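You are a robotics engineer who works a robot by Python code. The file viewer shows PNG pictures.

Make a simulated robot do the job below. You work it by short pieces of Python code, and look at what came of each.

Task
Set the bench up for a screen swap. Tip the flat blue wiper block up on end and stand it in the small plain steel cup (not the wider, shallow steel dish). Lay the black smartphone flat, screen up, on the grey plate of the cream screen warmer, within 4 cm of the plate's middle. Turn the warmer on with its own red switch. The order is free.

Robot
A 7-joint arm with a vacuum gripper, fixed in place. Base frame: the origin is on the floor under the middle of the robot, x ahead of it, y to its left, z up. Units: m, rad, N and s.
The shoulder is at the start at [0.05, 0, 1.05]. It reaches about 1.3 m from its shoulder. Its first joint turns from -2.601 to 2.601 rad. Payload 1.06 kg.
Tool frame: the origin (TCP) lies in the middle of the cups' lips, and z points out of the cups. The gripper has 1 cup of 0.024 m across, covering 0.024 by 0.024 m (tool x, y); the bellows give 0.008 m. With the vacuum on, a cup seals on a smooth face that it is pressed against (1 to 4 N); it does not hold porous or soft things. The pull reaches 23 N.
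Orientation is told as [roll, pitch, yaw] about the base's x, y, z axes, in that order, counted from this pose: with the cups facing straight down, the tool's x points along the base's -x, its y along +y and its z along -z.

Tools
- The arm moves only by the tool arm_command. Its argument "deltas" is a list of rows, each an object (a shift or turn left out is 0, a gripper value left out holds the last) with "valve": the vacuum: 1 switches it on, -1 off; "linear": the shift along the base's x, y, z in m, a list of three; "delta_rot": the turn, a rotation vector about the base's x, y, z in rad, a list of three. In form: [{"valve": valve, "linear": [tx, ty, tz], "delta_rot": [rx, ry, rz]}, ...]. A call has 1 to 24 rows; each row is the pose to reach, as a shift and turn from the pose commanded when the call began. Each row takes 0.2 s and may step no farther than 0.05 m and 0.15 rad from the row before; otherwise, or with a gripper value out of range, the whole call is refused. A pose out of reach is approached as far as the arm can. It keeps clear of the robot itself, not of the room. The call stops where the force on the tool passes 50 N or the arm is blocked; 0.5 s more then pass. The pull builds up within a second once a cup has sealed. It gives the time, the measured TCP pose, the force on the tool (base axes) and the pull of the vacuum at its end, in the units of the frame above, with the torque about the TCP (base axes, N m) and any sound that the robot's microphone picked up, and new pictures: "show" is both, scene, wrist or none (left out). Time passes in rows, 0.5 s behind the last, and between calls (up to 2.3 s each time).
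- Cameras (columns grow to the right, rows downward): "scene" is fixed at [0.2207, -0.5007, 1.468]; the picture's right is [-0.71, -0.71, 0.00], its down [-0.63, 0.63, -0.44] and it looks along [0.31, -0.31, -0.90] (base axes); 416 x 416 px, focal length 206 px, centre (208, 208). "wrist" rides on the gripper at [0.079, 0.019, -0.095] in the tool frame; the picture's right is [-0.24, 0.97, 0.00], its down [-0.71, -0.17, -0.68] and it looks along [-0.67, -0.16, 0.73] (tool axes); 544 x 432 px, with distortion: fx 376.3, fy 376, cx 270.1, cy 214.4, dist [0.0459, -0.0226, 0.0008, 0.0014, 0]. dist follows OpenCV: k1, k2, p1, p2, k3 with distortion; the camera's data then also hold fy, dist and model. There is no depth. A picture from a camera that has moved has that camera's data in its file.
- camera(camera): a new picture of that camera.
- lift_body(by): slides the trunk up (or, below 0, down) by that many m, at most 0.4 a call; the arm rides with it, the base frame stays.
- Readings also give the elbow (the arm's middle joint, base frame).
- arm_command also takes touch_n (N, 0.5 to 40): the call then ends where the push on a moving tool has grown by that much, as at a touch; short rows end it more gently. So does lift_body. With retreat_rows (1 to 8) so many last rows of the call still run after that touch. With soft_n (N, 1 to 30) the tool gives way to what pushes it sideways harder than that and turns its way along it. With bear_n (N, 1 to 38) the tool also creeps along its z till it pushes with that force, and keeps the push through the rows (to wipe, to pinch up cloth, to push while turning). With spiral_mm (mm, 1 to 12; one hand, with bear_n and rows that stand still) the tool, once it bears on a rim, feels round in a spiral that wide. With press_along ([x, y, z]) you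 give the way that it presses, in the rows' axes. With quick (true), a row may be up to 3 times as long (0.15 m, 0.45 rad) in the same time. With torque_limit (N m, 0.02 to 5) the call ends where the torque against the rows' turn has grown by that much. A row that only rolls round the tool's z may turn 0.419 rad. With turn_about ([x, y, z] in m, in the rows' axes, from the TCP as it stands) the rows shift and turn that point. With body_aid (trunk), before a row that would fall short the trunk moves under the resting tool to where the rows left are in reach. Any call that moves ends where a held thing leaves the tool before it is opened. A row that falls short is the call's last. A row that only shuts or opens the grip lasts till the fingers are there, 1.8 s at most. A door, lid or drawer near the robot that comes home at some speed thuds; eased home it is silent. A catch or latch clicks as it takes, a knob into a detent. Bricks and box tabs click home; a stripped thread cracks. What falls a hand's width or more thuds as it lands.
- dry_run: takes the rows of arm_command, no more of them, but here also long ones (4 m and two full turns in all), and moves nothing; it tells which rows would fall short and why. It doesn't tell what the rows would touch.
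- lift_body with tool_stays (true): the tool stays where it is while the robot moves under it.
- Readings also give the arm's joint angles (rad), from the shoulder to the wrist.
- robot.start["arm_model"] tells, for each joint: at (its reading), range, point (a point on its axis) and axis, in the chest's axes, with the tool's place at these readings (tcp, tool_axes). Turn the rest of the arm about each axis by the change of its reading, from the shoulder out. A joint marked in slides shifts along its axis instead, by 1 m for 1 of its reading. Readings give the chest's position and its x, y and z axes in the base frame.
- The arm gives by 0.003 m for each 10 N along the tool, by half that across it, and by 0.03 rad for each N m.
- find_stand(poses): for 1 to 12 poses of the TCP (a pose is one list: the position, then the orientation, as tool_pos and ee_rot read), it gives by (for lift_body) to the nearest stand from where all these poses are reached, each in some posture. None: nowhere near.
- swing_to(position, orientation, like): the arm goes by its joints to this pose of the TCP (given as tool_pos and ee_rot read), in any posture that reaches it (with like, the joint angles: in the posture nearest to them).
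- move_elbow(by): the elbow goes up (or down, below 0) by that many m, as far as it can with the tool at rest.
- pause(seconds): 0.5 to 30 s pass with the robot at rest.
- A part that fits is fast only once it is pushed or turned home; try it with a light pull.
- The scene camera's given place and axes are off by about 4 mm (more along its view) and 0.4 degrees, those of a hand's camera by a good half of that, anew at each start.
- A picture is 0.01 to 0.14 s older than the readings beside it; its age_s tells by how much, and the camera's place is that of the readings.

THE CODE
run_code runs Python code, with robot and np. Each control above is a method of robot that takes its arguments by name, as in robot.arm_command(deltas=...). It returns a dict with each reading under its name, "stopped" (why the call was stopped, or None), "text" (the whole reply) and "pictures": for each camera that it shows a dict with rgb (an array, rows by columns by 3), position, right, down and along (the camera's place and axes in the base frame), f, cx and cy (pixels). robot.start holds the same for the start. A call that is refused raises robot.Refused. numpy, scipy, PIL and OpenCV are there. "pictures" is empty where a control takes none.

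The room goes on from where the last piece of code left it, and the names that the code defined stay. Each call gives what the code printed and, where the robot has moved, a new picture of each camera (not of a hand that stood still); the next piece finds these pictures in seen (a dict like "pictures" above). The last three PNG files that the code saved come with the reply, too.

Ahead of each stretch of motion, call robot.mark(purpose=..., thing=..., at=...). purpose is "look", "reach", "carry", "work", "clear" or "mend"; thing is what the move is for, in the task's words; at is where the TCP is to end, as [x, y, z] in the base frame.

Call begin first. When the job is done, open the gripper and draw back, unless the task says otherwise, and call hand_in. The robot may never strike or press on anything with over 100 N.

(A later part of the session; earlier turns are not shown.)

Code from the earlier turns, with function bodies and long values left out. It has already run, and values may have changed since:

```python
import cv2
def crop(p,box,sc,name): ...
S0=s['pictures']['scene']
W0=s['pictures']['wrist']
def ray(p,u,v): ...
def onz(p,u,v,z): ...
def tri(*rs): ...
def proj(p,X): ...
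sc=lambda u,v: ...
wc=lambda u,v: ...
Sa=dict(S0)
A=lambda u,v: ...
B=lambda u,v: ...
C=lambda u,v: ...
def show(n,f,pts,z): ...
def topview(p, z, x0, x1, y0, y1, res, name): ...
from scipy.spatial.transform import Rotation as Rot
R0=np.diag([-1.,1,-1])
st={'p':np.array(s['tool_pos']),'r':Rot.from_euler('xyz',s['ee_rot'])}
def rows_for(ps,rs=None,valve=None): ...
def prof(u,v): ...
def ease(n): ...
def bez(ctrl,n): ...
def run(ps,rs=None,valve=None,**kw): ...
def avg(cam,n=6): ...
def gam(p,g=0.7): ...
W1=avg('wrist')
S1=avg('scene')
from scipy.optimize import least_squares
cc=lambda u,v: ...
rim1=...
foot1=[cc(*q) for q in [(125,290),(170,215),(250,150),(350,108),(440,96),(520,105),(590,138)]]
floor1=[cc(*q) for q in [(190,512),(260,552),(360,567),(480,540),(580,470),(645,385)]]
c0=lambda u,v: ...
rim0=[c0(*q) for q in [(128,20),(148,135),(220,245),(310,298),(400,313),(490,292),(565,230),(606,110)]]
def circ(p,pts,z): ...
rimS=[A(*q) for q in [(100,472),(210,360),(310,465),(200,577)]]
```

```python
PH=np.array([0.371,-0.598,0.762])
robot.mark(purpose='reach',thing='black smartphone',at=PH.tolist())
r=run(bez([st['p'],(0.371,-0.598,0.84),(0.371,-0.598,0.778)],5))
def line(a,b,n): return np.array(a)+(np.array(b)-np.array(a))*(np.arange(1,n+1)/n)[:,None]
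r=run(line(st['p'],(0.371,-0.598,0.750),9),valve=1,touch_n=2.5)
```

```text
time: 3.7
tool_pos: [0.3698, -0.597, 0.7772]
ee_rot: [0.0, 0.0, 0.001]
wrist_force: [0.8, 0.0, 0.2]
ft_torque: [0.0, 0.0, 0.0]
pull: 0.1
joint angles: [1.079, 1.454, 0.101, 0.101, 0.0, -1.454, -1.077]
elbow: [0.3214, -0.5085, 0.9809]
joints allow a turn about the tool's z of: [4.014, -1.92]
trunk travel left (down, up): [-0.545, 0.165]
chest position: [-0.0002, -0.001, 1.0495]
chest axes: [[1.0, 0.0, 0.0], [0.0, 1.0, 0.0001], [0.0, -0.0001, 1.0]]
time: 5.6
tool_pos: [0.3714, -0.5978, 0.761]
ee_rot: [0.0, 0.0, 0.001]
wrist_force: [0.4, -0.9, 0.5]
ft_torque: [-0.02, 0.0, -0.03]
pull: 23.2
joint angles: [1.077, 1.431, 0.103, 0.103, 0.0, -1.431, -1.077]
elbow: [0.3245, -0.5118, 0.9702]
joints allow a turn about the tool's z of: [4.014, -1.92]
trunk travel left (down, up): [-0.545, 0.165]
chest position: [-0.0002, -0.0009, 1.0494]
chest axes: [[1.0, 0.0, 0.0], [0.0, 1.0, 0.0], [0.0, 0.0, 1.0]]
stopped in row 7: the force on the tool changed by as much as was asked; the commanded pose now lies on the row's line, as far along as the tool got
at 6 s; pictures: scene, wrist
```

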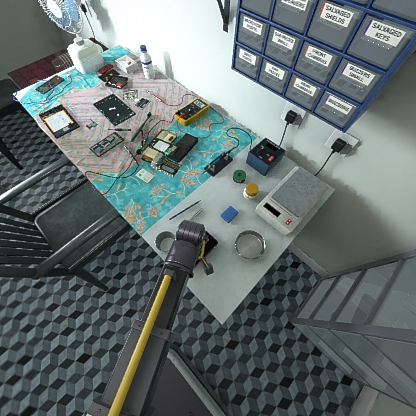

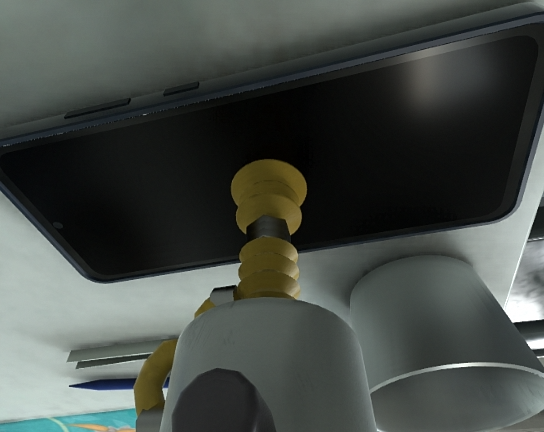

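```python
st['p']=np.array([0.371,-0.598,0.761])
W2=avg('wrist');S2=avg('scene')
print({k:v for k,v in W2.items() if k!='rgb'})
crop(gam(W2),(340,240,544,432),5,'a.png')
crop(gam(W2),(0,0,544,432),2,'b.png')
# automatic matches on the cloth by top views
def tv(p,z,x0,x1,y0,y1,res):
    xs=np.arange(x1,x0,-res);ys=np.arange(y0,y1,res)
    X,Y=np.meshgrid(xs,ys);P=np.stack([X.ravel(),Y.ravel(),np.full(X.size,z)],1)
    uv=proj(p,P).reshape(*X.shape,2).astype(np.float32)
    return cv2.remap(p['rgb'],uv[...,0],uv[...,1],cv2.INTER_CUBIC)
def match(pa,pb,x,y,z,h=.02,m=.02,res=.0004):
    a=tv(pa,z,x-h,x+h,y-h,y+h,res);b=tv(pb,z,x-h-m,x+h+m,y-h-m,y+h+m,res)
    c=cv2.matchTemplate(b,a,cv2.TM_CCOEFF_NORMED);_,v,_,l=cv2.minMaxLoc(c)
    X=(x+m-l[0]*res,y-m+l[1]*res,z);return proj(pb,X)[0],v,np.array(X)-(x,y,z)
feat=[]
for x,y in [(.6,-.599),(.589,-.527),(.6,-.78),(.63,-.825),(.59,-.722),(.63,-.77),(.65,-.875),(.625,-.553),(.645,-.525),(.675,-.535)]:
    o={'W0':proj(W0,(x,y,.754))[0]}
    for n,p in(('W1',W1),('S',S1)):
        uv,v,d=match(W0,p,x,y,.754);print(x,y,n,round(v,2),d)
        if v>.6:o[n]=uv
    feat.append(o)
```

```text
{'position': array([ 0.2913, -0.5799,  0.8569]), 'right': array([0.235 , 0.972 , 0.0018]), 'down': array([ 0.7084, -0.1725,  0.6844]), 'along': array([ 0.6655, -0.1596, -0.7292]), 'f': 376.3, 'cx': 270.1, 'cy': 214.4, 'fy': 376.0, 'dist': array([ 0.0459, -0.0226,  0.0008,  0.0014,  0.    ]), 'model': 'radial', 'age_s': 0.021}
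0.6 -0.599 W1 0.79 [0.0012 0.     0.    ]
0.6 -0.599 S 0.84 [0.0104 0.006  0.    ]
0.589 -0.527 W1 0.99 [ 0.0008 -0.0004  0.    ]
0.589 -0.527 S 0.86 [0.01   0.0056 0.    ]
0.6 -0.78 W1 0.99 [ 0.0004 -0.0012  0.    ]
0.6 -0.78 S 0.85 [0.0116 0.0072 0.    ]
0.63 -0.825 W1 0.99 [ 0.0008 -0.0012  0.    ]
0.63 -0.825 S 0.86 [0.012 0.008 0.   ]
0.59 -0.722 W1 0.69 [ 0.0008 -0.0012  0.    ]
0.59 -0.722 S 0.87 [0.0112 0.0072 0.    ]
0.63 -0.77 W1 0.99 [ 0.0004 -0.0012  0.    ]
0.63 -0.77 S 0.9 [0.0116 0.0076 0.    ]
0.65 -0.875 W1 0.99 [ 0.0008 -0.0016  0.    ]
0.65 -0.875 S 0.88 [0.0116 0.0084 0.    ]
0.625 -0.553 W1 0.99 [ 0.0012 -0.0008  0.    ]
0.625 -0.553 S 0.88 [0.01  0.006 0.   ]
0.645 -0.525 W1 0.73 [ 0.0012 -0.0008  0.    ]
0.645 -0.525 S 0.63 [0.0104 0.006  0.    ]
0.675 -0.535 W1 0.17 [0.02  0.012 0.   ]
0.675 -0.535 S 0.2 [0.0168 0.02   0.    ]
at 6 s; pictures: a.png, b.png
```

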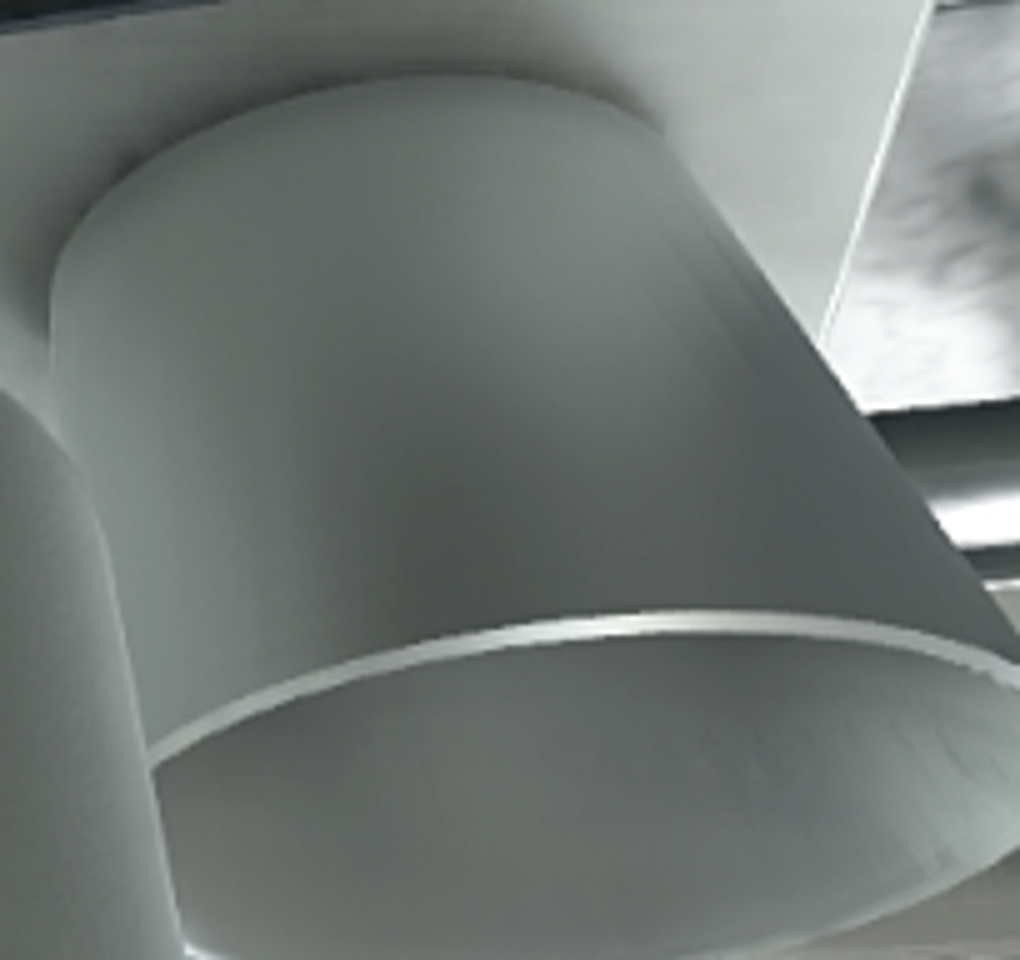

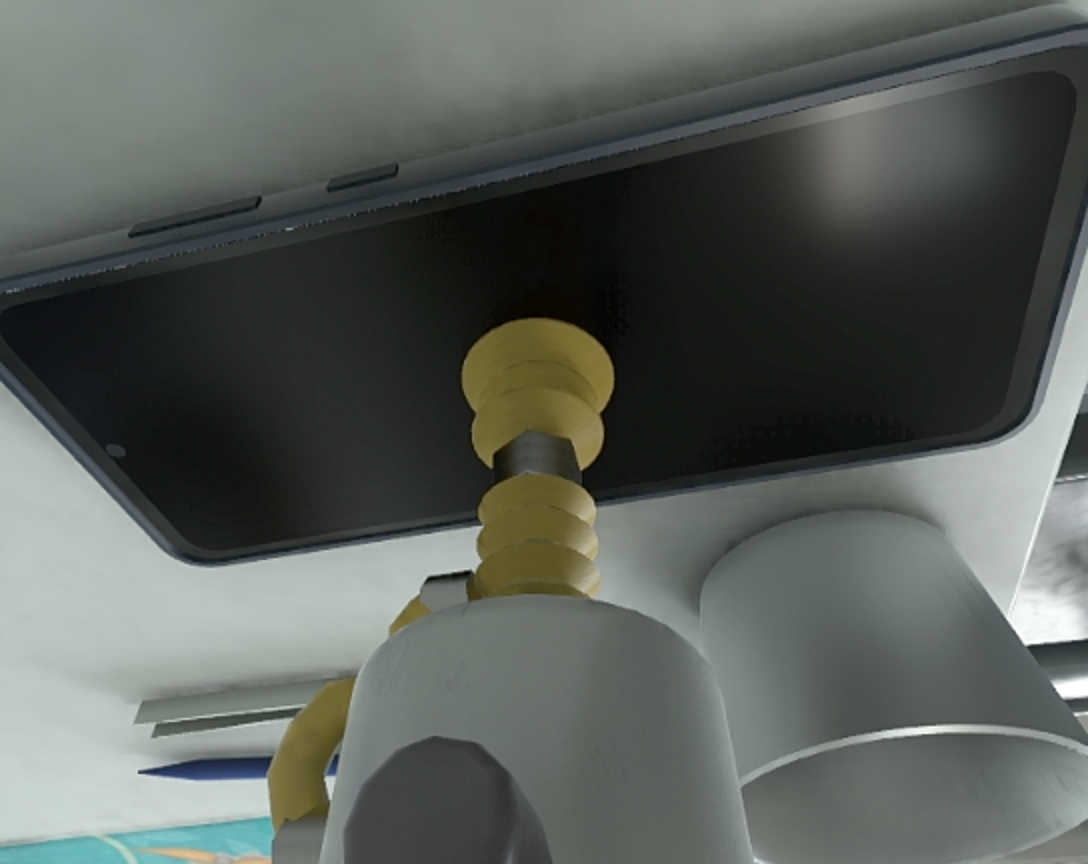

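```python
def adj(p,e):
    q=dict(p);M=np.stack([p['right'],p['down'],p['along']],1)
    q['position']=np.array(p['position'])+M@e[:3]
    M2=M@Rot.from_rotvec(e[3:6]).as_matrix();q['right'],q['down'],q['along']=M2.T;return q
views={'W0':W0,'W1':W1,'W2':W2,'S':S1}
free=[{'W1':wc(268,171),'W2':wc(116,451),'S':A(655,424)},
      {'W0':wc(108,178),'W1':wc(238,488),'W2':wc(137,772)},
      {'W1':wc(245,428),'W2':wc(134,724)},{'W1':wc(254,441),'W2':wc(152,738)}]
c2=lambda u,v:(340+u/5-.5,240+v/5-.5)
rim2=[c2(*q) for q in [(150,752),(280,686),(420,642),(560,617),(700,609),(850,618),(960,640),(1015,848),(900,908),(770,952)]]
foot2=[c2(*q) for q in [(65,248),(130,172),(230,118),(340,85),(450,74),(560,86),(640,118)]]
# lip outline in W0
hsv=cv2.cvtColor(W1['rgb'],cv2.COLOR_RGB2HSV);m=(hsv[...,1]>70)&(hsv[...,0]>15)&(hsv[...,0]<35)
lip=[]
for u in range(234,304,5):
    v=np.argmax(m[150:200,u])+150;lip.append((u,v-.5))
tcp1=np.array(W1['position'])-R0@np.array([0.079,0.019,-0.095])
print(tcp1,lip)
wn=['W0','W1','W2']
def unpack(x):
    V={n:adj(adj(views[n],x[:6]),x[18+6*i:24+6*i]) for i,n in enumerate(wn)};V['S']=adj(S1,x[6:12]);return V
def res(x):
    V=unpack(x);zt,cx,cy,zr,rr,rf=x[12:18];o=[]
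    o+=list(x[:3]/.0025)+list(x[3:6]/.004)+list(x[6:9]/[.004,.004,.007])+list(x[9:12]/.007)
    for i in range(len(wn)):o+=list(x[18+6*i:21+6*i]/.001)+list(x[21+6*i:24+6*i]/.0015)
    for f in feat+free:
        if len(f)<2:continue
        X,_=tri(*[ray(V[n],*uv) for n,uv in f.items() for k in range(1 if n=='S' else 4)])
        if any(f is g for g in feat): X=np.mean([onz(V[n],*uv,zt+.0007) for n,uv in f.items() if n!='S'],0)
        if f is free[0]:o.append((X[2]-.762)/.001)
        for n,uv in f.items():o+=list((proj(V[n],X)[0]-uv)/.5)
    for n,pts,z,rad,sg in [('W0',rim0,zr,rr,.001),('W1',rim1,zr,rr,.0007),('W2',rim2,zr,rr,.001),('W1',foot1,zt,rf,.0007),('W2',foot2,zt,rf,.0007)]:
        o+=[(np.linalg.norm(onz(V[n],*q,z)[:2]-(cx,cy))-rad)/sg for q in pts]
    Wl=adj(W1,x[:6])
    o+=[(np.linalg.norm(onz(Wl,*q,tcp1[2])[:2]-tcp1[:2])-.012)/.001 for q in lip]
    return np.array(o)
x0=np.zeros(36);x0[12:18]=.754,.456,-.549,.805,.035,.03
fit=least_squares(res,x0,x_scale=.001);x=fit.x
print(x[:6],x[6:12],x[12:18],x[18:].reshape(-1,6),fit.cost,len(fit.fun))
V=unpack(x);print(tri(*[ray(V[n],*uv) for n,uv in free[0].items()]))
print(circ(adj(W1,x[:6]),lip,tcp1[2]))
Sc=V['S'];EW=x[:6].copy()
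def show(n,f,pts,z):
    P=np.array([onz(Sc,*f(*q),z) for q in pts]);print(n,z,'\n',P[:,:2],'mean',P.mean(0),'sides',np.linalg.norm(P-np.roll(P,-1,0),axis=1))
show('phone',A,[(268,672),(602,348),(738,475),(402,815)],.762)
show('block',A,[(752,207),(855,102),(940,175),(835,280)],.765)
show('warmer bottom',B,[(100,570),(410,805)],x[12])
for z in(.79,.80,.81):show('warmer top',B,[(115,520),(510,108),(838,315),(455,762)],z)
show('plate',B,[(268,425),(545,125),(822,305),(535,615)],.81)
show('switch',B,[(400,685),(443,636),(470,655),(430,705)],.805)
for z in(.80,.82,.84):show('jar',C,[(756,567)],z)
show('jar',C,[(750,582)],.754)
show('table',C,[(425,707),(667,972),(1005,568)],.754)
for z in(1.0,1.05,1.1,1.15):show('drawers',C,[(697,205),(1035,395)],z)
```

```text
[ 0.3666 -0.5879  0.8934] [(234, np.float64(177.5)), (239, np.float64(170.5)), (244, np.float64(167.5)), (249, np.float64(164.5)), (254, np.float64(162.5)), (259, np.float64(160.5)), (264, np.float64(160.5)), (269, np.float64(160.5)), (274, np.float64(160.5)), (279, np.float64(160.5)), (284, np.float64(162.5)), (289, np.float64(164.5)), (294, np.float64(167.5)), (299, np.float64(171.5))]
[ 0.0008  0.002   0.002   0.0018  0.0002 -0.0019] [ 0.004   0.0008 -0.0071 -0.001   0.0093  0.002 ] [ 0.7506  0.4602 -0.5485  0.8008  0.0355  0.03  ] [[ 0.0004  0.0002  0.0002 -0.0002 -0.0003  0.0005]
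 [-0.0004 -0.0012  0.0006  0.0002  0.0006 -0.0004]
 [ 0.0001  0.0011 -0.0005  0.0004 -0.0003 -0.0003]] 13.15104375234387 167
(array([ 0.3693, -0.6752,  0.762 ]), [0.0002, 0.0001, 0.0003])
(array([ 0.3672, -0.588 ,  0.0125]), np.float64(0.00011))
phone 0.762 
 [[ 0.4017 -0.5188]
 [ 0.4038 -0.6821]
 [ 0.3353 -0.6824]
 [ 0.3346 -0.5194]] mean [ 0.3688 -0.6007  0.762 ] sides [0.1633 0.0685 0.163  0.0671]
block 0.765 
 [[ 0.4027 -0.7611]
 [ 0.405  -0.8218]
 [ 0.3611 -0.8214]
 [ 0.3605 -0.7613]] mean [ 0.3823 -0.7914  0.765 ] sides [0.0607 0.0439 0.0602 0.0422]
warmer bottom 0.7505549093736259 
 [[ 0.3212 -0.8736]
 [ 0.1793 -0.8796]] mean [ 0.2503 -0.8766  0.7506] sides [0.142 0.142]
warmer top 0.79 
 [[ 0.3245 -0.8733]
 [ 0.3285 -1.1384]
 [ 0.1794 -1.1448]
 [ 0.1793 -0.8833]] mean [ 0.2529 -1.01    0.79  ] sides [0.2652 0.1492 0.2615 0.1456]
warmer top 0.8 
 [[ 0.3229 -0.8678]
 [ 0.3268 -1.1291]
 [ 0.18   -1.1354]
 [ 0.1798 -0.8777]] mean [ 0.2524 -1.0025  0.8   ] sides [0.2613 0.147  0.2577 0.1435]
warmer top 0.81 
 [[ 0.3213 -0.8624]
 [ 0.3252 -1.1198]
 [ 0.1805 -1.126 ]
 [ 0.1803 -0.8721]] mean [ 0.2518 -0.9951  0.81  ] sides [0.2574 0.1448 0.2539 0.1413]
plate 0.81 
 [[ 0.3058 -0.9333]
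 [ 0.3104 -1.1226]
 [ 0.1872 -1.1257]
 [ 0.1919 -0.9381]] mean [ 0.2488 -1.0299  0.81  ] sides [0.1894 0.1233 0.1876 0.114 ]
switch 0.805 
 [[ 0.2103 -0.8851]
 [ 0.2104 -0.9114]
 [ 0.1994 -0.9121]
 [ 0.1984 -0.8863]] mean [ 0.2046 -0.8987  0.805 ] sides [0.0263 0.011  0.0258 0.0119]
jar 0.8 
 [[ 0.3838 -0.9161]] mean [ 0.3838 -0.9161  0.8   ] sides [0.]
jar 0.82 
 [[ 0.3788 -0.9038]] mean [ 0.3788 -0.9038  0.82  ] sides [0.]
jar 0.84 
 [[ 0.3738 -0.8915]] mean [ 0.3738 -0.8915  0.84  ] sides [0.]
jar 0.754 
 [[ 0.386  -0.9204]] mean [ 0.386  -0.9204  0.754 ] sides [0.]
table 0.754 
 [[ 0.5545 -0.5044]
 [ 0.1524 -0.5053]
 [ 0.1523 -1.1846]] mean [ 0.2864 -0.7314  0.754 ] sides [0.4021 0.6793 0.7902]
drawers 1.0 
 [[ 0.7342 -1.162 ]
 [ 0.2599 -1.1658]] mean [ 0.497  -1.1639  1.    ] sides [0.4743 0.4743]
drawers 1.05 
 [[ 0.6794 -1.0923]
 [ 0.2552 -1.0957]] mean [ 0.4673 -1.094   1.05  ] sides [0.4242 0.4242]
drawers 1.1 
 [[ 0.6247 -1.0225]
 [ 0.2505 -1.0255]] mean [ 0.4376 -1.024   1.1   ] sides [0.3742 0.3742]
drawers 1.15 
 [[ 0.5699 -0.9528]
 [ 0.2457 -0.9554]] mean [ 0.4078 -0.9541  1.15  ] sides [0.3242 0.3242]
at 6 s; pictures: none, as the robot has not moved
```

```python
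robot.mark(purpose='carry',thing='black smartphone',at=[0.249,-1.03,0.813])
P=bez([st['p'],(0.371,-0.598,0.91),(0.31,-0.66,0.88),(0.249,-0.93,0.88),(0.249,-1.028,0.842)],20)
print(P)
r=run(P,valve=1)
```

```text
[[ 0.371  -0.598   0.7642]
 [ 0.3708 -0.5982  0.7739]
 [ 0.37   -0.5991  0.7897]
 [ 0.3676 -0.6023  0.8109]
 [ 0.3616 -0.6113  0.8353]
 [ 0.3505 -0.631   0.8568]
 [ 0.3367 -0.6606  0.8697]
 [ 0.3226 -0.6956  0.8757]
 [ 0.3092 -0.7334  0.8777]
 [ 0.2969 -0.7728  0.8773]
 [ 0.2858 -0.8124  0.8754]
 [ 0.2761 -0.8513  0.8724]
 [ 0.2678 -0.8884  0.8688]
 [ 0.2611 -0.9228  0.8646]
 [ 0.256  -0.9535  0.86  ]
 [ 0.2525 -0.9796  0.8552]
 [ 0.2503 -1.0006  0.8505]
 [ 0.2493 -1.0158  0.8462]
 [ 0.249  -1.025   0.8431]
 [ 0.249  -1.028   0.842 ]]
time: 10.0
tool_pos: [0.251, -1.0285, 0.8412]
ee_rot: [0.0, 0.0, 0.001]
wrist_force: [0.8, -0.3, -1.7]
ft_torque: [0.0, -0.02, -0.02]
pull: 22.7
joint angles: [1.379, 1.555, 0.283, 0.283, 0.0, -1.557, -1.379]
elbow: [0.2324, -0.9273, 1.0363]
joints allow a turn about the tool's z of: [4.363, -1.571]
trunk travel left (down, up): [-0.545, 0.165]
chest position: [-0.0002, -0.0011, 1.0495]
chest axes: [[1.0, 0.0, 0.0], [0.0, 1.0, 0.0003], [0.0, -0.0003, 1.0]]
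at 10 s; pictures: scene, wrist
```

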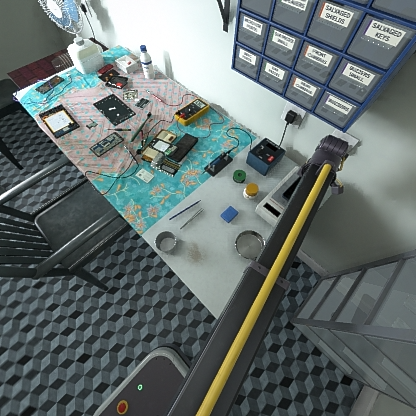

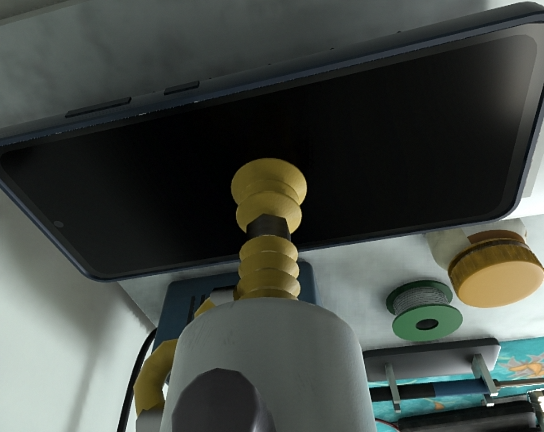

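```python
W3=avg('wrist',3)
r=run(line(st['p'],(0.249,-1.032,0.794),12),valve=1,touch_n=3)
```

```text
time: 11.6
tool_pos: [0.2507, -1.0295, 0.8268]
ee_rot: [0.0, 0.0, 0.001]
wrist_force: [-0.2, 0.1, -0.8]
ft_torque: [0.01, -0.01, 0.0]
pull: 22.7
joint angles: [1.379, 1.543, 0.284, 0.284, 0.0, -1.543, -1.379]
elbow: [0.2334, -0.933, 1.0219]
joints allow a turn about the tool's z of: [4.363, -1.571]
trunk travel left (down, up): [-0.545, 0.165]
chest position: [-0.0002, -0.0011, 1.0494]
chest axes: [[1.0, 0.0, 0.0], [0.0, 1.0, 0.0002], [0.0, -0.0002, 1.0]]
stopped in row 6: the force on the tool changed by as much as was asked; the commanded pose now lies on the row's line, as far along as the tool got
at 12 s; pictures: scene, wrist
```

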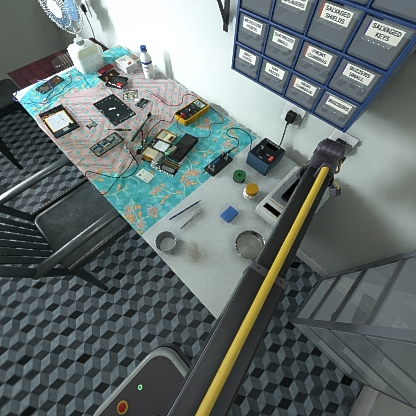

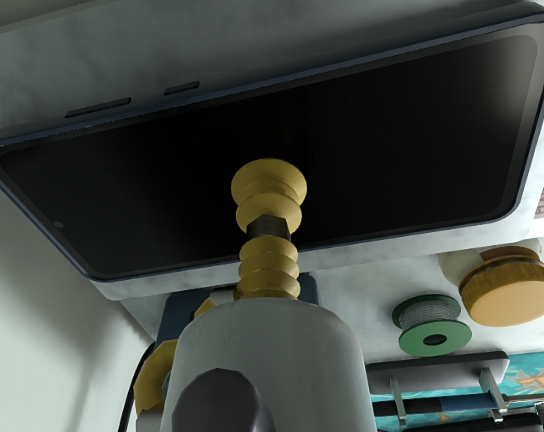

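```python
st['p']=np.array([0.249,-1.0293,0.8268])
W4=avg('wrist',4)
r=robot.pause(seconds=0.5);print(r['text'])
crop(gam(W4,.6),(0,0,544,432),2,'a.png')
crop(gam(W3,.6),(0,0,544,432),2,'b.png')
topview(adj(W4,EW),.816,.15,.39,-1.15,-.9,.0003,'c.png')
show('plate',B,[(268,425),(545,125),(822,305),(535,615)],.816)
```

```text
time: 12.1
tool_pos: [0.2507, -1.0295, 0.8269]
ee_rot: [0.0, 0.0, 0.001]
wrist_force: [0.2, -0.9, -1.3]
mean force: [0.21, -0.17, -2.18]
ft_torque: [0.01, 0.0, -0.01]
pull: 23.0
joint angles: [1.379, 1.543, 0.284, 0.284, 0.0, -1.543, -1.379]
elbow: [0.2334, -0.933, 1.0219]
trunk travel left (down, up): [-0.545, 0.165]
chest position: [-0.0002, -0.0011, 1.0495]
chest axes: [[1.0, 0.0, 0.0], [0.0, 1.0, 0.0002], [0.0, -0.0002, 1.0]]
plate 0.816 
 [[ 0.305  -0.9294]
 [ 0.3095 -1.117 ]
 [ 0.1874 -1.12  ]
 [ 0.1922 -0.9342]] mean [ 0.2485 -1.0252  0.816 ] sides [0.1877 0.1222 0.1859 0.113 ]
at 12 s; pictures: scene, wrist, a.png, b.png, c.png
```

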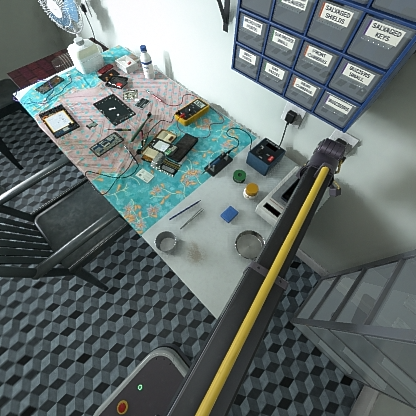

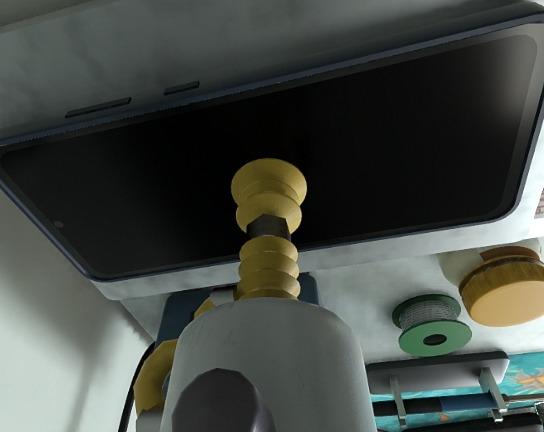

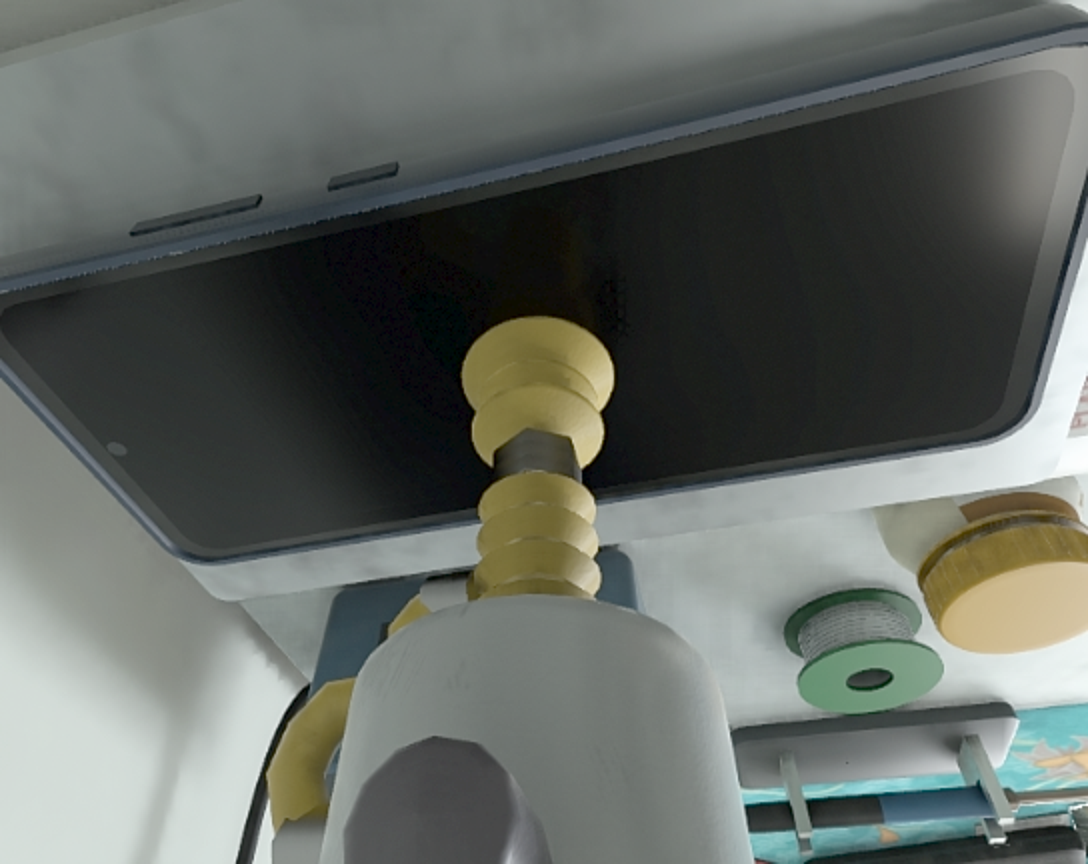

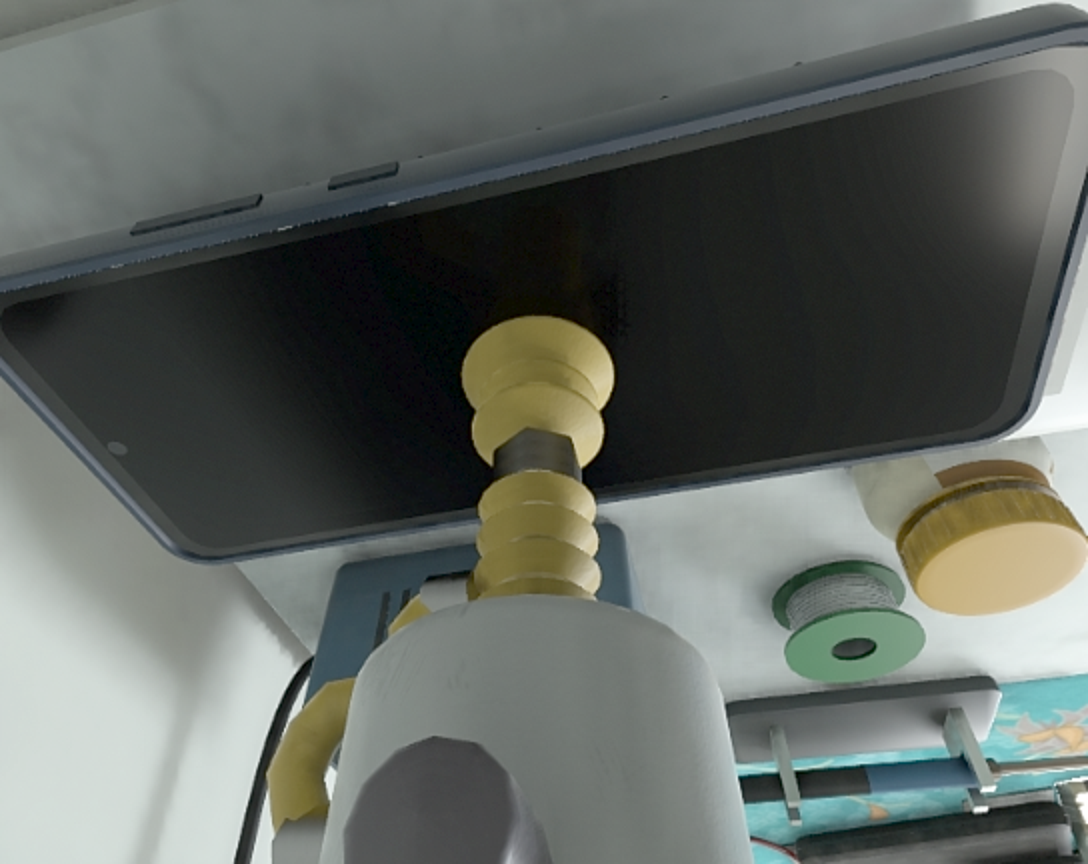

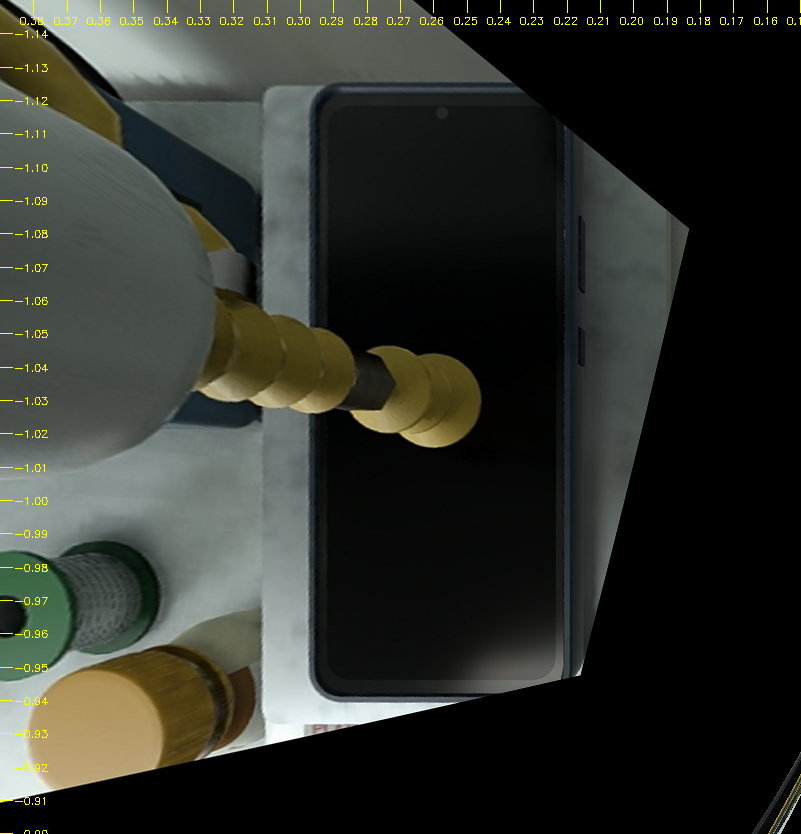

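```python
p=st['p']+(0,0,-.0013)
r=run([p,p,p],valve=1)
if r['mean force'][2]>-1.0:
    robot.mark(purpose='clear',thing='black smartphone',at=p.tolist())
    r=run([p],valve=-1)
```

```text
time: 12.8
tool_pos: [0.2507, -1.0295, 0.8268]
ee_rot: [0.0, 0.0, 0.001]
wrist_force: [-0.3, -0.9, 1.7]
mean force: [-0.25, -0.18, 1.2]
ft_torque: [0.03, 0.0, 0.01]
pull: 22.9
joint angles: [1.379, 1.543, 0.284, 0.284, 0.0, -1.543, -1.379]
elbow: [0.2312, -0.9293, 1.024]
joints allow a turn about the tool's z of: [4.363, -1.571]
trunk travel left (down, up): [-0.545, 0.165]
chest position: [-0.0003, -0.0008, 1.0495]
chest axes: [[1.0, 0.0, 0.0001], [0.0, 1.0, -0.0002], [-0.0001, 0.0002, 1.0]]
time: 13.6
tool_pos: [0.2496, -1.0293, 0.8252]
ee_rot: [0.0, 0.0, 0.001]
wrist_force: [0.0, -0.9, -0.1]
mean force: [0.12, -0.59, 2.11]
ft_torque: [0.01, 0.02, 0.04]
pull: 0.0
joint angles: [1.379, 1.541, 0.284, 0.284, 0.0, -1.541, -1.379]
elbow: [0.2289, -0.9311, 1.0221]
joints allow a turn about the tool's z of: [4.363, -1.571]
trunk travel left (down, up): [-0.545, 0.165]
chest position: [-0.0002, -0.001, 1.0494]
chest axes: [[1.0, 0.0, 0.0], [0.0, 1.0, 0.0001], [0.0, -0.0001, 1.0]]
at 14 s; pictures: scene, wrist
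```

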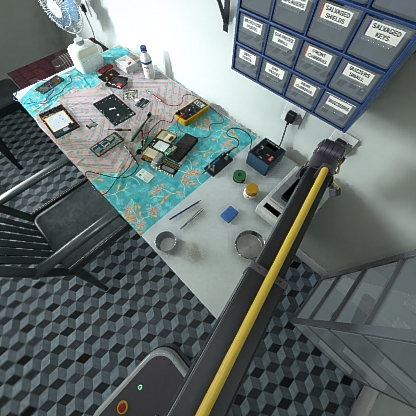

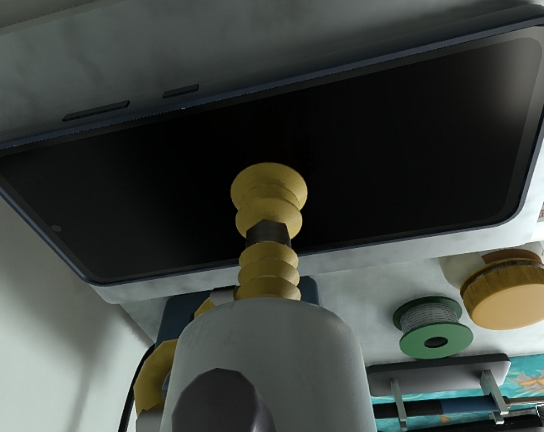

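```python
robot.mark(purpose='reach',thing="warmer's red switch",at=[0.205,-0.895,0.85])
r=run(bez([st['p'],(0.249,-1.029,0.868),(0.225,-0.96,0.865),(0.205,-0.895,0.85)],9),valve=-1)
W5=avg('wrist')
crop(gam(W5,.8),(170,30,370,190),5,'a.png')
```

```text
time: 15.8
tool_pos: [0.2027, -0.896, 0.8495]
ee_rot: [0.0, 0.0, 0.001]
wrist_force: [0.3, 0.4, -0.5]
ft_torque: [0.0, 0.03, 0.0]
pull: 0.1
joint angles: [1.4, 1.562, 0.215, 0.215, 0.0, -1.562, -1.398]
elbow: [0.1923, -0.7946, 1.0461]
joints allow a turn about the tool's z of: [4.363, -1.571]
trunk travel left (down, up): [-0.545, 0.165]
chest position: [-0.0002, -0.001, 1.0495]
chest axes: [[1.0, 0.0, 0.0001], [0.0, 1.0, 0.0001], [-0.0001, -0.0001, 1.0]]
at 16 s; pictures: scene, wrist, a.png
```

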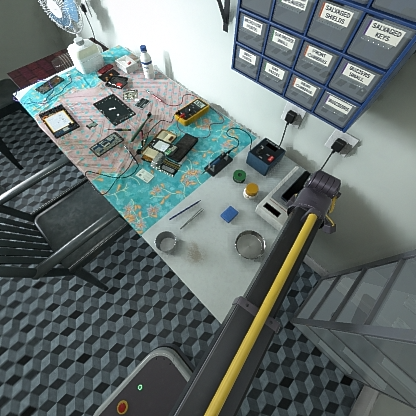

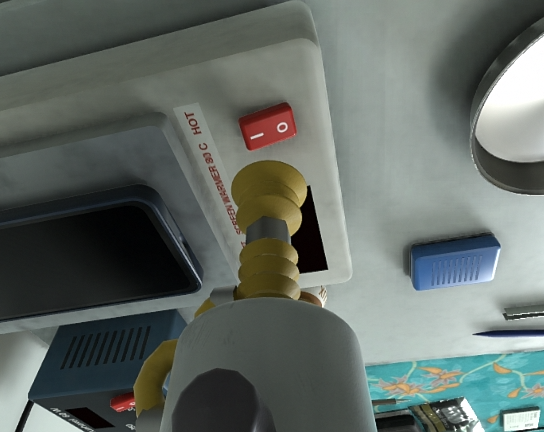

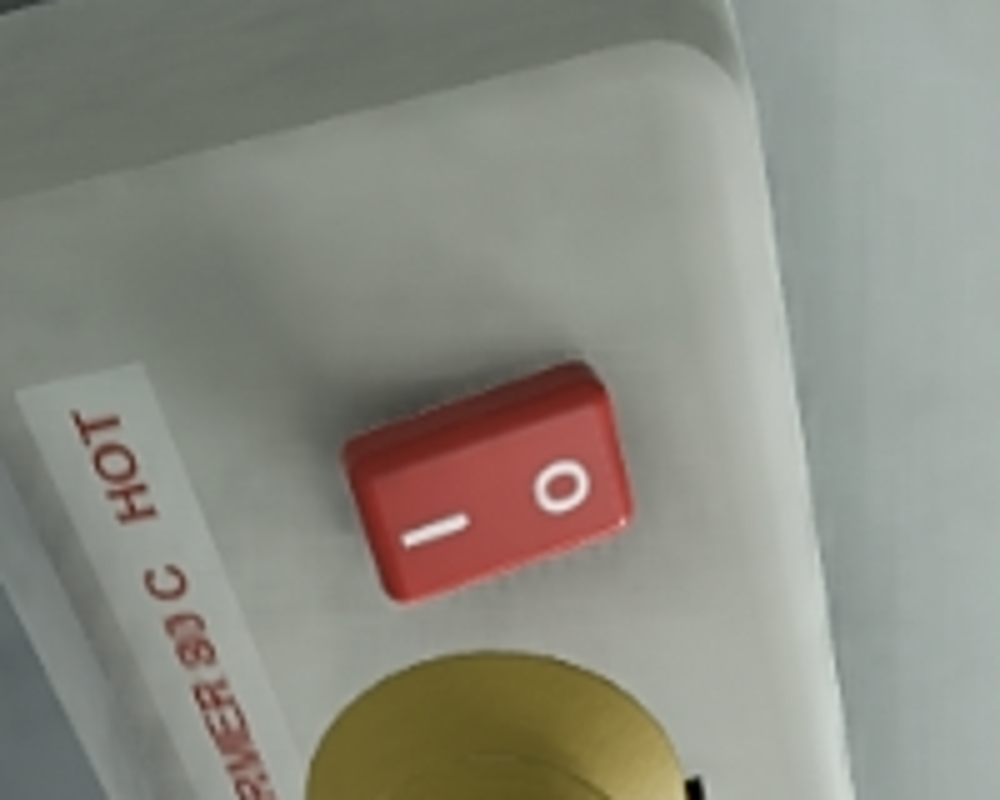

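```python
W5c=adj(W5,EW);c5=lambda u,v:(170+u/5-.5,30+v/5-.5)
print(W5['position'])
print('I',tri(ray(W5c,*c5(436,531)),ray(Sc,*B(443,656))))
print('O',tri(ray(W5c,*c5(561,487)),ray(Sc,*B(426,679))))
print('disp',tri(ray(W5c,328,270),ray(Sc,*B(180,515))))
for z in (.805,.81,.815):print(z,onz(W5c,*c5(436,531),z),onz(W5c,*c5(561,487),z),onz(W5c,*c5(385,540),z),onz(W5c,*c5(620,460),z))
topview(W5c,.805,.16,.34,-.98,-.84,.0002,'a.png')
crop(gam(W5,.8),(400,220,510,300),9,'b.png')
topview(W5c,.765,.33,.43,-.84,-.74,.00012,'c.png')
```

```text
[ 0.1249 -0.8764  0.9462]
I (array([ 0.2061, -0.9009,  0.8118]), [0.0, 0.0])
O (array([ 0.2052, -0.8902,  0.8106]), [0.0001, 0.0001])
disp (array([ 0.3068, -0.8839,  0.8059]), [0.0008, 0.0008])
0.805 [ 0.2101 -0.9022  0.805 ] [ 0.2085 -0.8909  0.805 ] [ 0.2099 -0.9067  0.805 ] [ 0.2072 -0.8855  0.805 ]
0.81 [ 0.2072 -0.9013  0.81  ] [ 0.2056 -0.8903  0.81  ] [ 0.207  -0.9056  0.81  ] [ 0.2044 -0.8852  0.81  ]
0.815 [ 0.2043 -0.9004  0.815 ] [ 0.2028 -0.8898  0.815 ] [ 0.2041 -0.9045  0.815 ] [ 0.2015 -0.8849  0.815 ]
at 16 s; pictures: a.png, b.png, c.png
```

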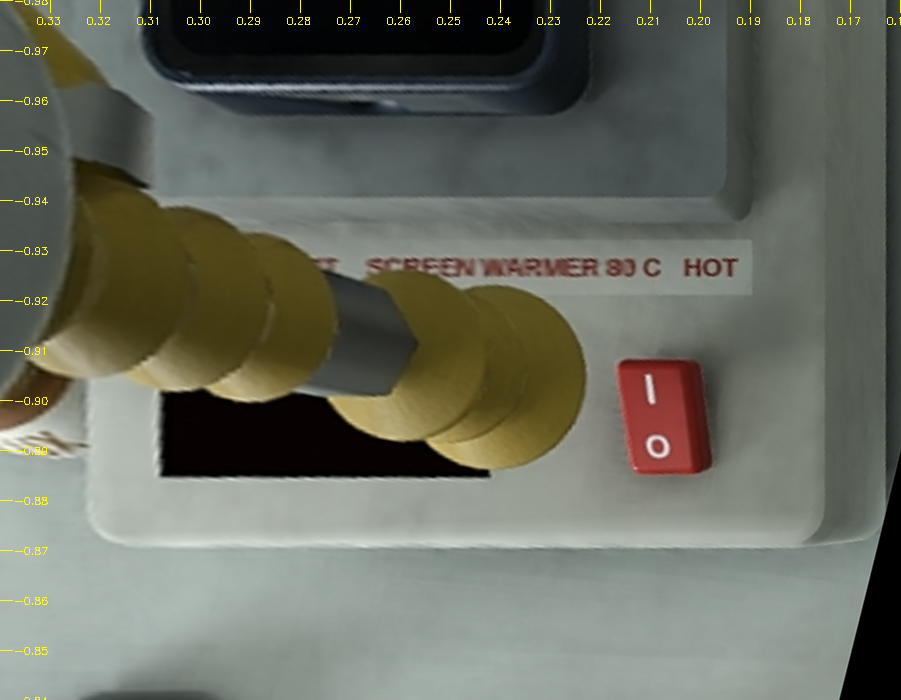

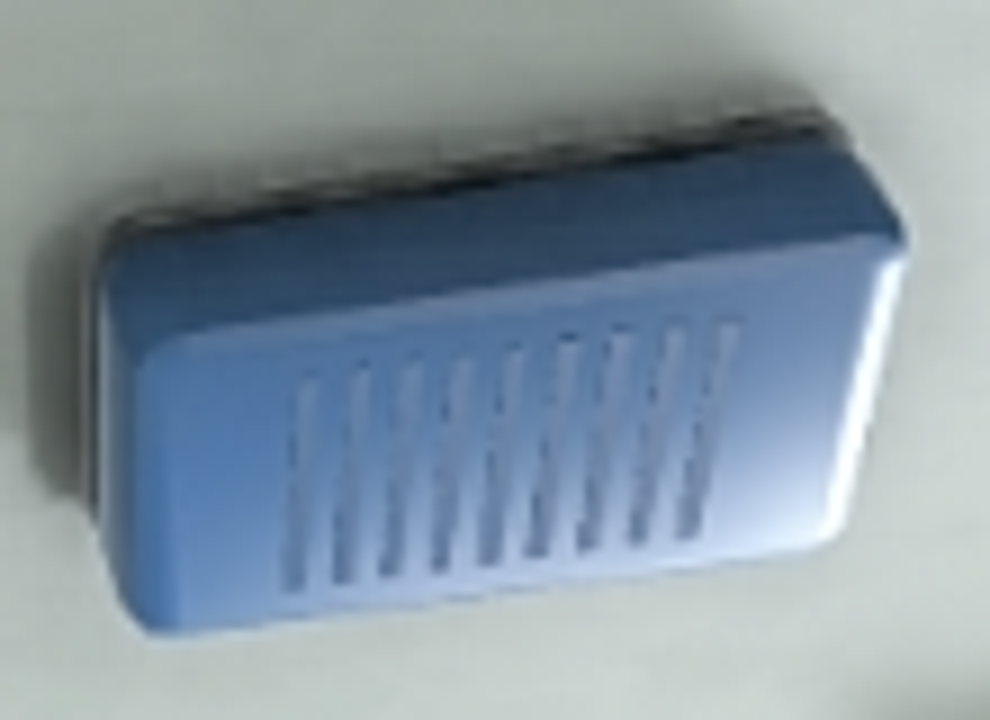

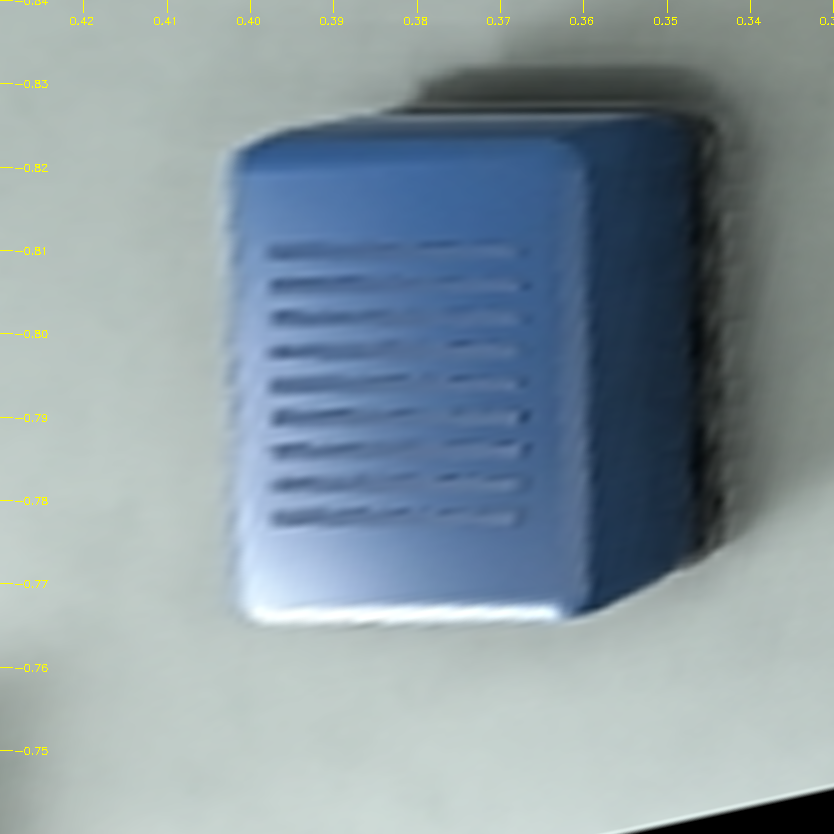

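```python
robot.mark(purpose='work',thing="warmer's red switch",at=[0.2058,-0.912,0.807])
r=run(bez([st['p'],(0.206,-0.912,0.84),(0.206,-0.912,0.821)],4),valve=-1)
r=run(line(st['p'],(0.206,-0.912,0.801),7),valve=-1,touch_n=7)
```

```text
time: 17.0
tool_pos: [0.207, -0.9129, 0.8216]
ee_rot: [0.0, 0.0, 0.001]
wrist_force: [0.2, 0.6, 0.4]
ft_torque: [0.01, 0.02, 0.0]
pull: 0.1
joint angles: [1.401, 1.532, 0.223, 0.223, 0.0, -1.532, -1.4]
elbow: [0.1906, -0.8144, 1.0197]
joints allow a turn about the tool's z of: [4.363, -1.571]
trunk travel left (down, up): [-0.545, 0.165]
chest position: [-0.0002, -0.0011, 1.0495]
chest axes: [[1.0, 0.0, 0.0], [0.0, 1.0, 0.0002], [0.0, -0.0002, 1.0]]
time: 18.8
tool_pos: [0.2045, -0.9135, 0.8044]
ee_rot: [0.0, 0.0, -0.001]
wrist_force: [-0.7, -3.4, 4.7]
ft_torque: [0.08, 0.02, 0.02]
pull: 0.2
joint angles: [1.401, 1.513, 0.223, 0.223, 0.0, -1.513, -1.401]
elbow: [0.189, -0.815, 1.0049]
joints allow a turn about the tool's z of: [4.363, -1.571]
trunk travel left (down, up): [-0.545, 0.165]
chest position: [-0.0003, -0.0009, 1.0495]
chest axes: [[1.0, -0.0002, 0.0001], [0.0002, 1.0, -0.0001], [-0.0001, 0.0001, 1.0]]
heard: click
at 19 s; pictures: scene, wrist
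```

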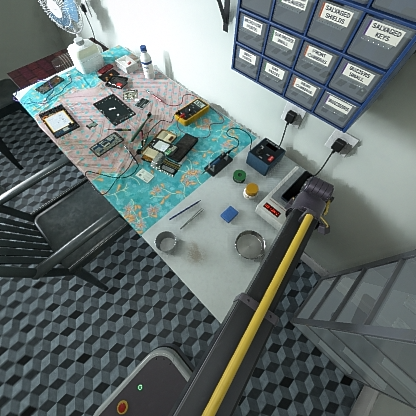

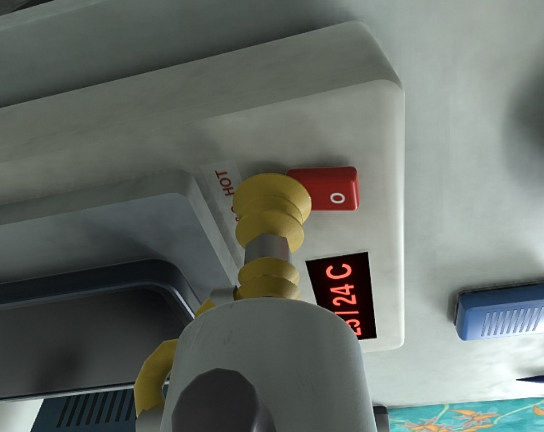

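```python
robot.mark(purpose='reach',thing='blue wiper block',at=[0.381,-0.808,0.765])
P=bez([st['p'],(0.206,-0.912,0.885),(0.26,-0.86,0.86),(0.381,-0.808,0.86),(0.381,-0.808,0.787)],13);print(P)
r=run(P,valve=-1)
W6=avg('wrist');W6c=adj(W6,EW);S6=avg('scene')
crop(gam(W6,.8),(190,50,420,220),4,'a.png')
crop(S6,(245,155,345,245),8,'b.png')
```

```text
[[ 0.206  -0.912   0.8049]
 [ 0.2068 -0.9112  0.8165]
 [ 0.2113 -0.9074  0.8341]
 [ 0.225  -0.8967  0.8508]
 [ 0.2478 -0.8807  0.8584]
 [ 0.2747 -0.8637  0.8587]
 [ 0.3027 -0.8474  0.8541]
 [ 0.3297 -0.8329  0.8458]
 [ 0.3533 -0.821   0.8338]
 [ 0.3703 -0.8128  0.8183]
 [ 0.3788 -0.809   0.8023]
 [ 0.3809 -0.8081  0.7909]
 [ 0.381  -0.808   0.787 ]]
time: 21.9
tool_pos: [0.3824, -0.8091, 0.7882]
ee_rot: [0.0, 0.0, 0.001]
wrist_force: [0.8, 0.1, 0.3]
ft_torque: [0.0, -0.04, -0.01]
pull: 0.1
joint angles: [1.182, 1.492, 0.199, 0.199, 0.0, -1.492, -1.182]
elbow: [0.3445, -0.7167, 0.9882]
joints allow a turn about the tool's z of: [4.189, -1.745]
trunk travel left (down, up): [-0.545, 0.165]
chest position: [-0.0002, -0.001, 1.0495]
chest axes: [[1.0, 0.0, 0.0], [0.0, 1.0, 0.0001], [0.0, -0.0001, 1.0]]
at 22 s; pictures: scene, wrist, a.png, b.png
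```

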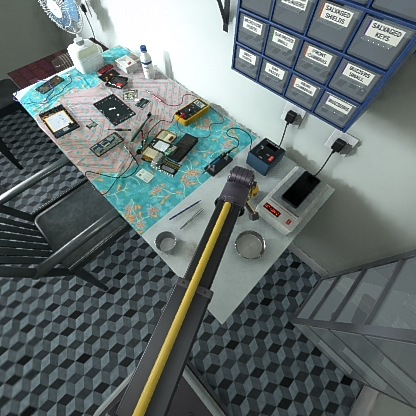

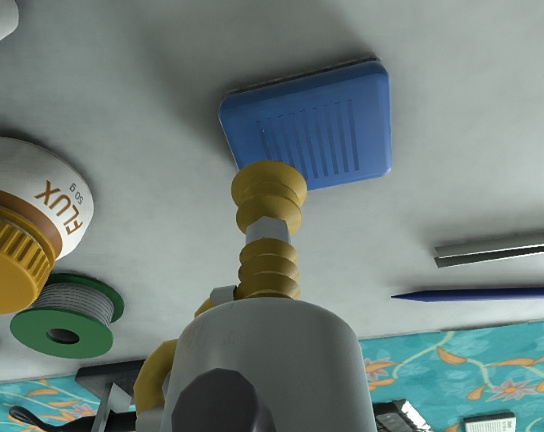

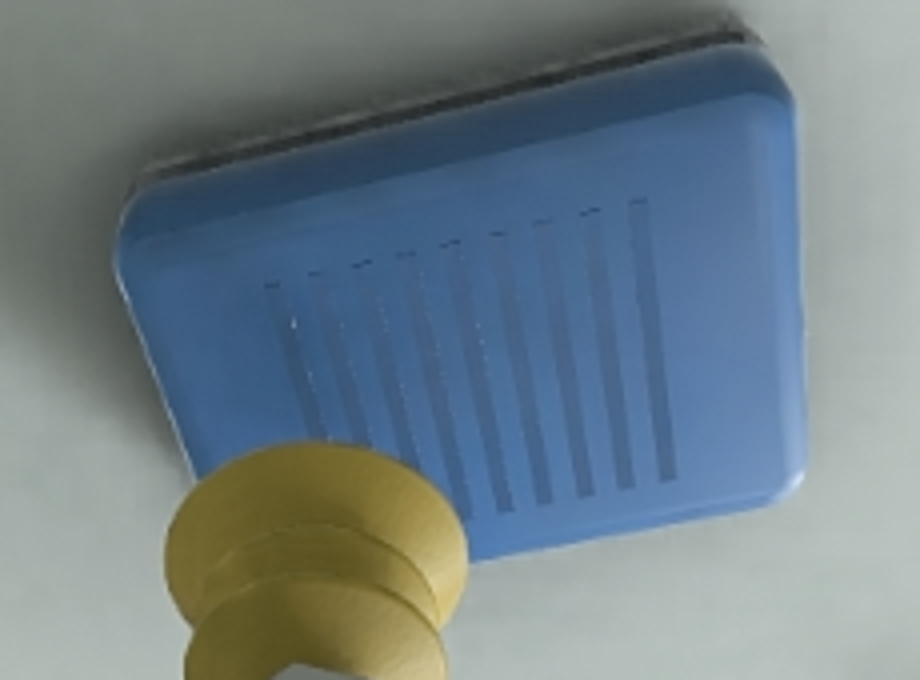

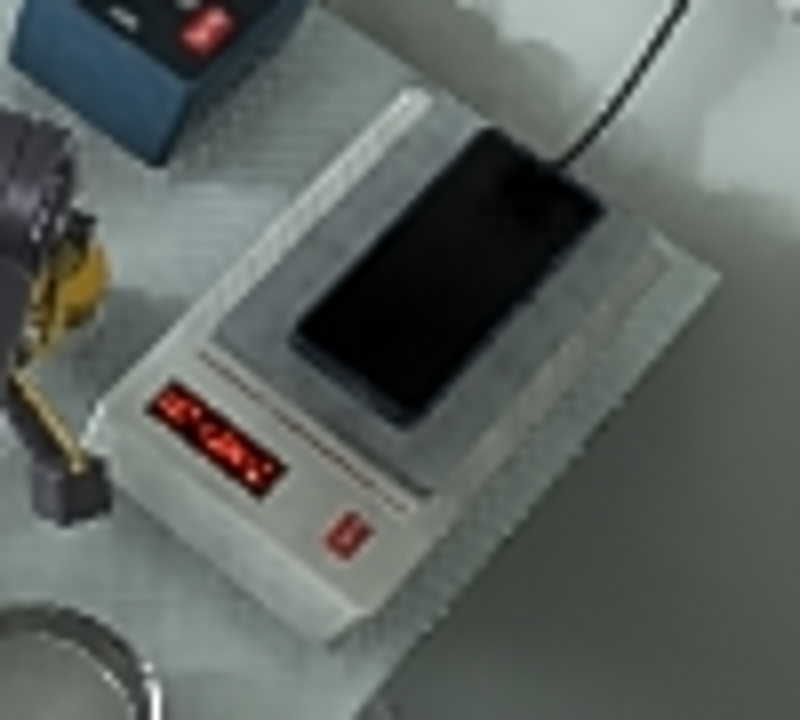

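```python
c6=lambda u,v:(190+u/4-.5,50+v/4-.5);b5=lambda u,v:(400+u/9-.5,220+v/9-.5)
for a,b in [((271,287),(310,380)),((638,203),(730,324)),((669,481),(688,541))]:
    print(tri(ray(W6c,*c6(*a)),ray(W5c,*b5(*b))))
print(tri(ray(W6c,*c6(669,481)),ray(V['W1'],155/8-.5,80+624/8-.5)))
print('tcp from cam',np.array(W6['position'])-R0@np.array([0.079,0.019,-0.095]))
print([onz(W6c,*c6(*q),.7506) for q in [(145,165),(738,15)]])
topview(W6c,.765,.33,.43,-.84,-.74,.00012,'c.png')
a=np.radians(7);H=Rot.from_rotvec([-np.pi/2+a,0,0])
ps=[(0.381,-.808,.765),(0.381,-.80,.84),(.41,-.70,.88),(.45,-.58,.88),(.46,-.555,.86),(.46,-.555,.803),(.46,-.53,.81),(.46,-.48,.87)]
rs=[Rot.from_rotvec([(-np.pi/2+a)*f,0,0]) for f in (0,.1,.5,.9,1,1,1,1)]
print(robot.dry_run(deltas=rows_for(ps,rs))['text'])
```

```text
(array([ 0.3698, -0.8092,  0.7635]), [0.0001, 0.0001])
(array([ 0.3696, -0.7768,  0.7637]), [0.0004, 0.0004])
(array([ 0.4006, -0.7763,  0.7628]), [0.0003, 0.0003])
(array([ 0.3979, -0.7764,  0.7657]), [0.0002, 0.0002])
tcp from cam [ 0.3805 -0.8077  0.7902]
[array([ 0.3618, -0.8195,  0.7506]), array([ 0.361 , -0.7652,  0.7506])]
every row is in reach
at 22 s; pictures: scene, wrist, c.png
```

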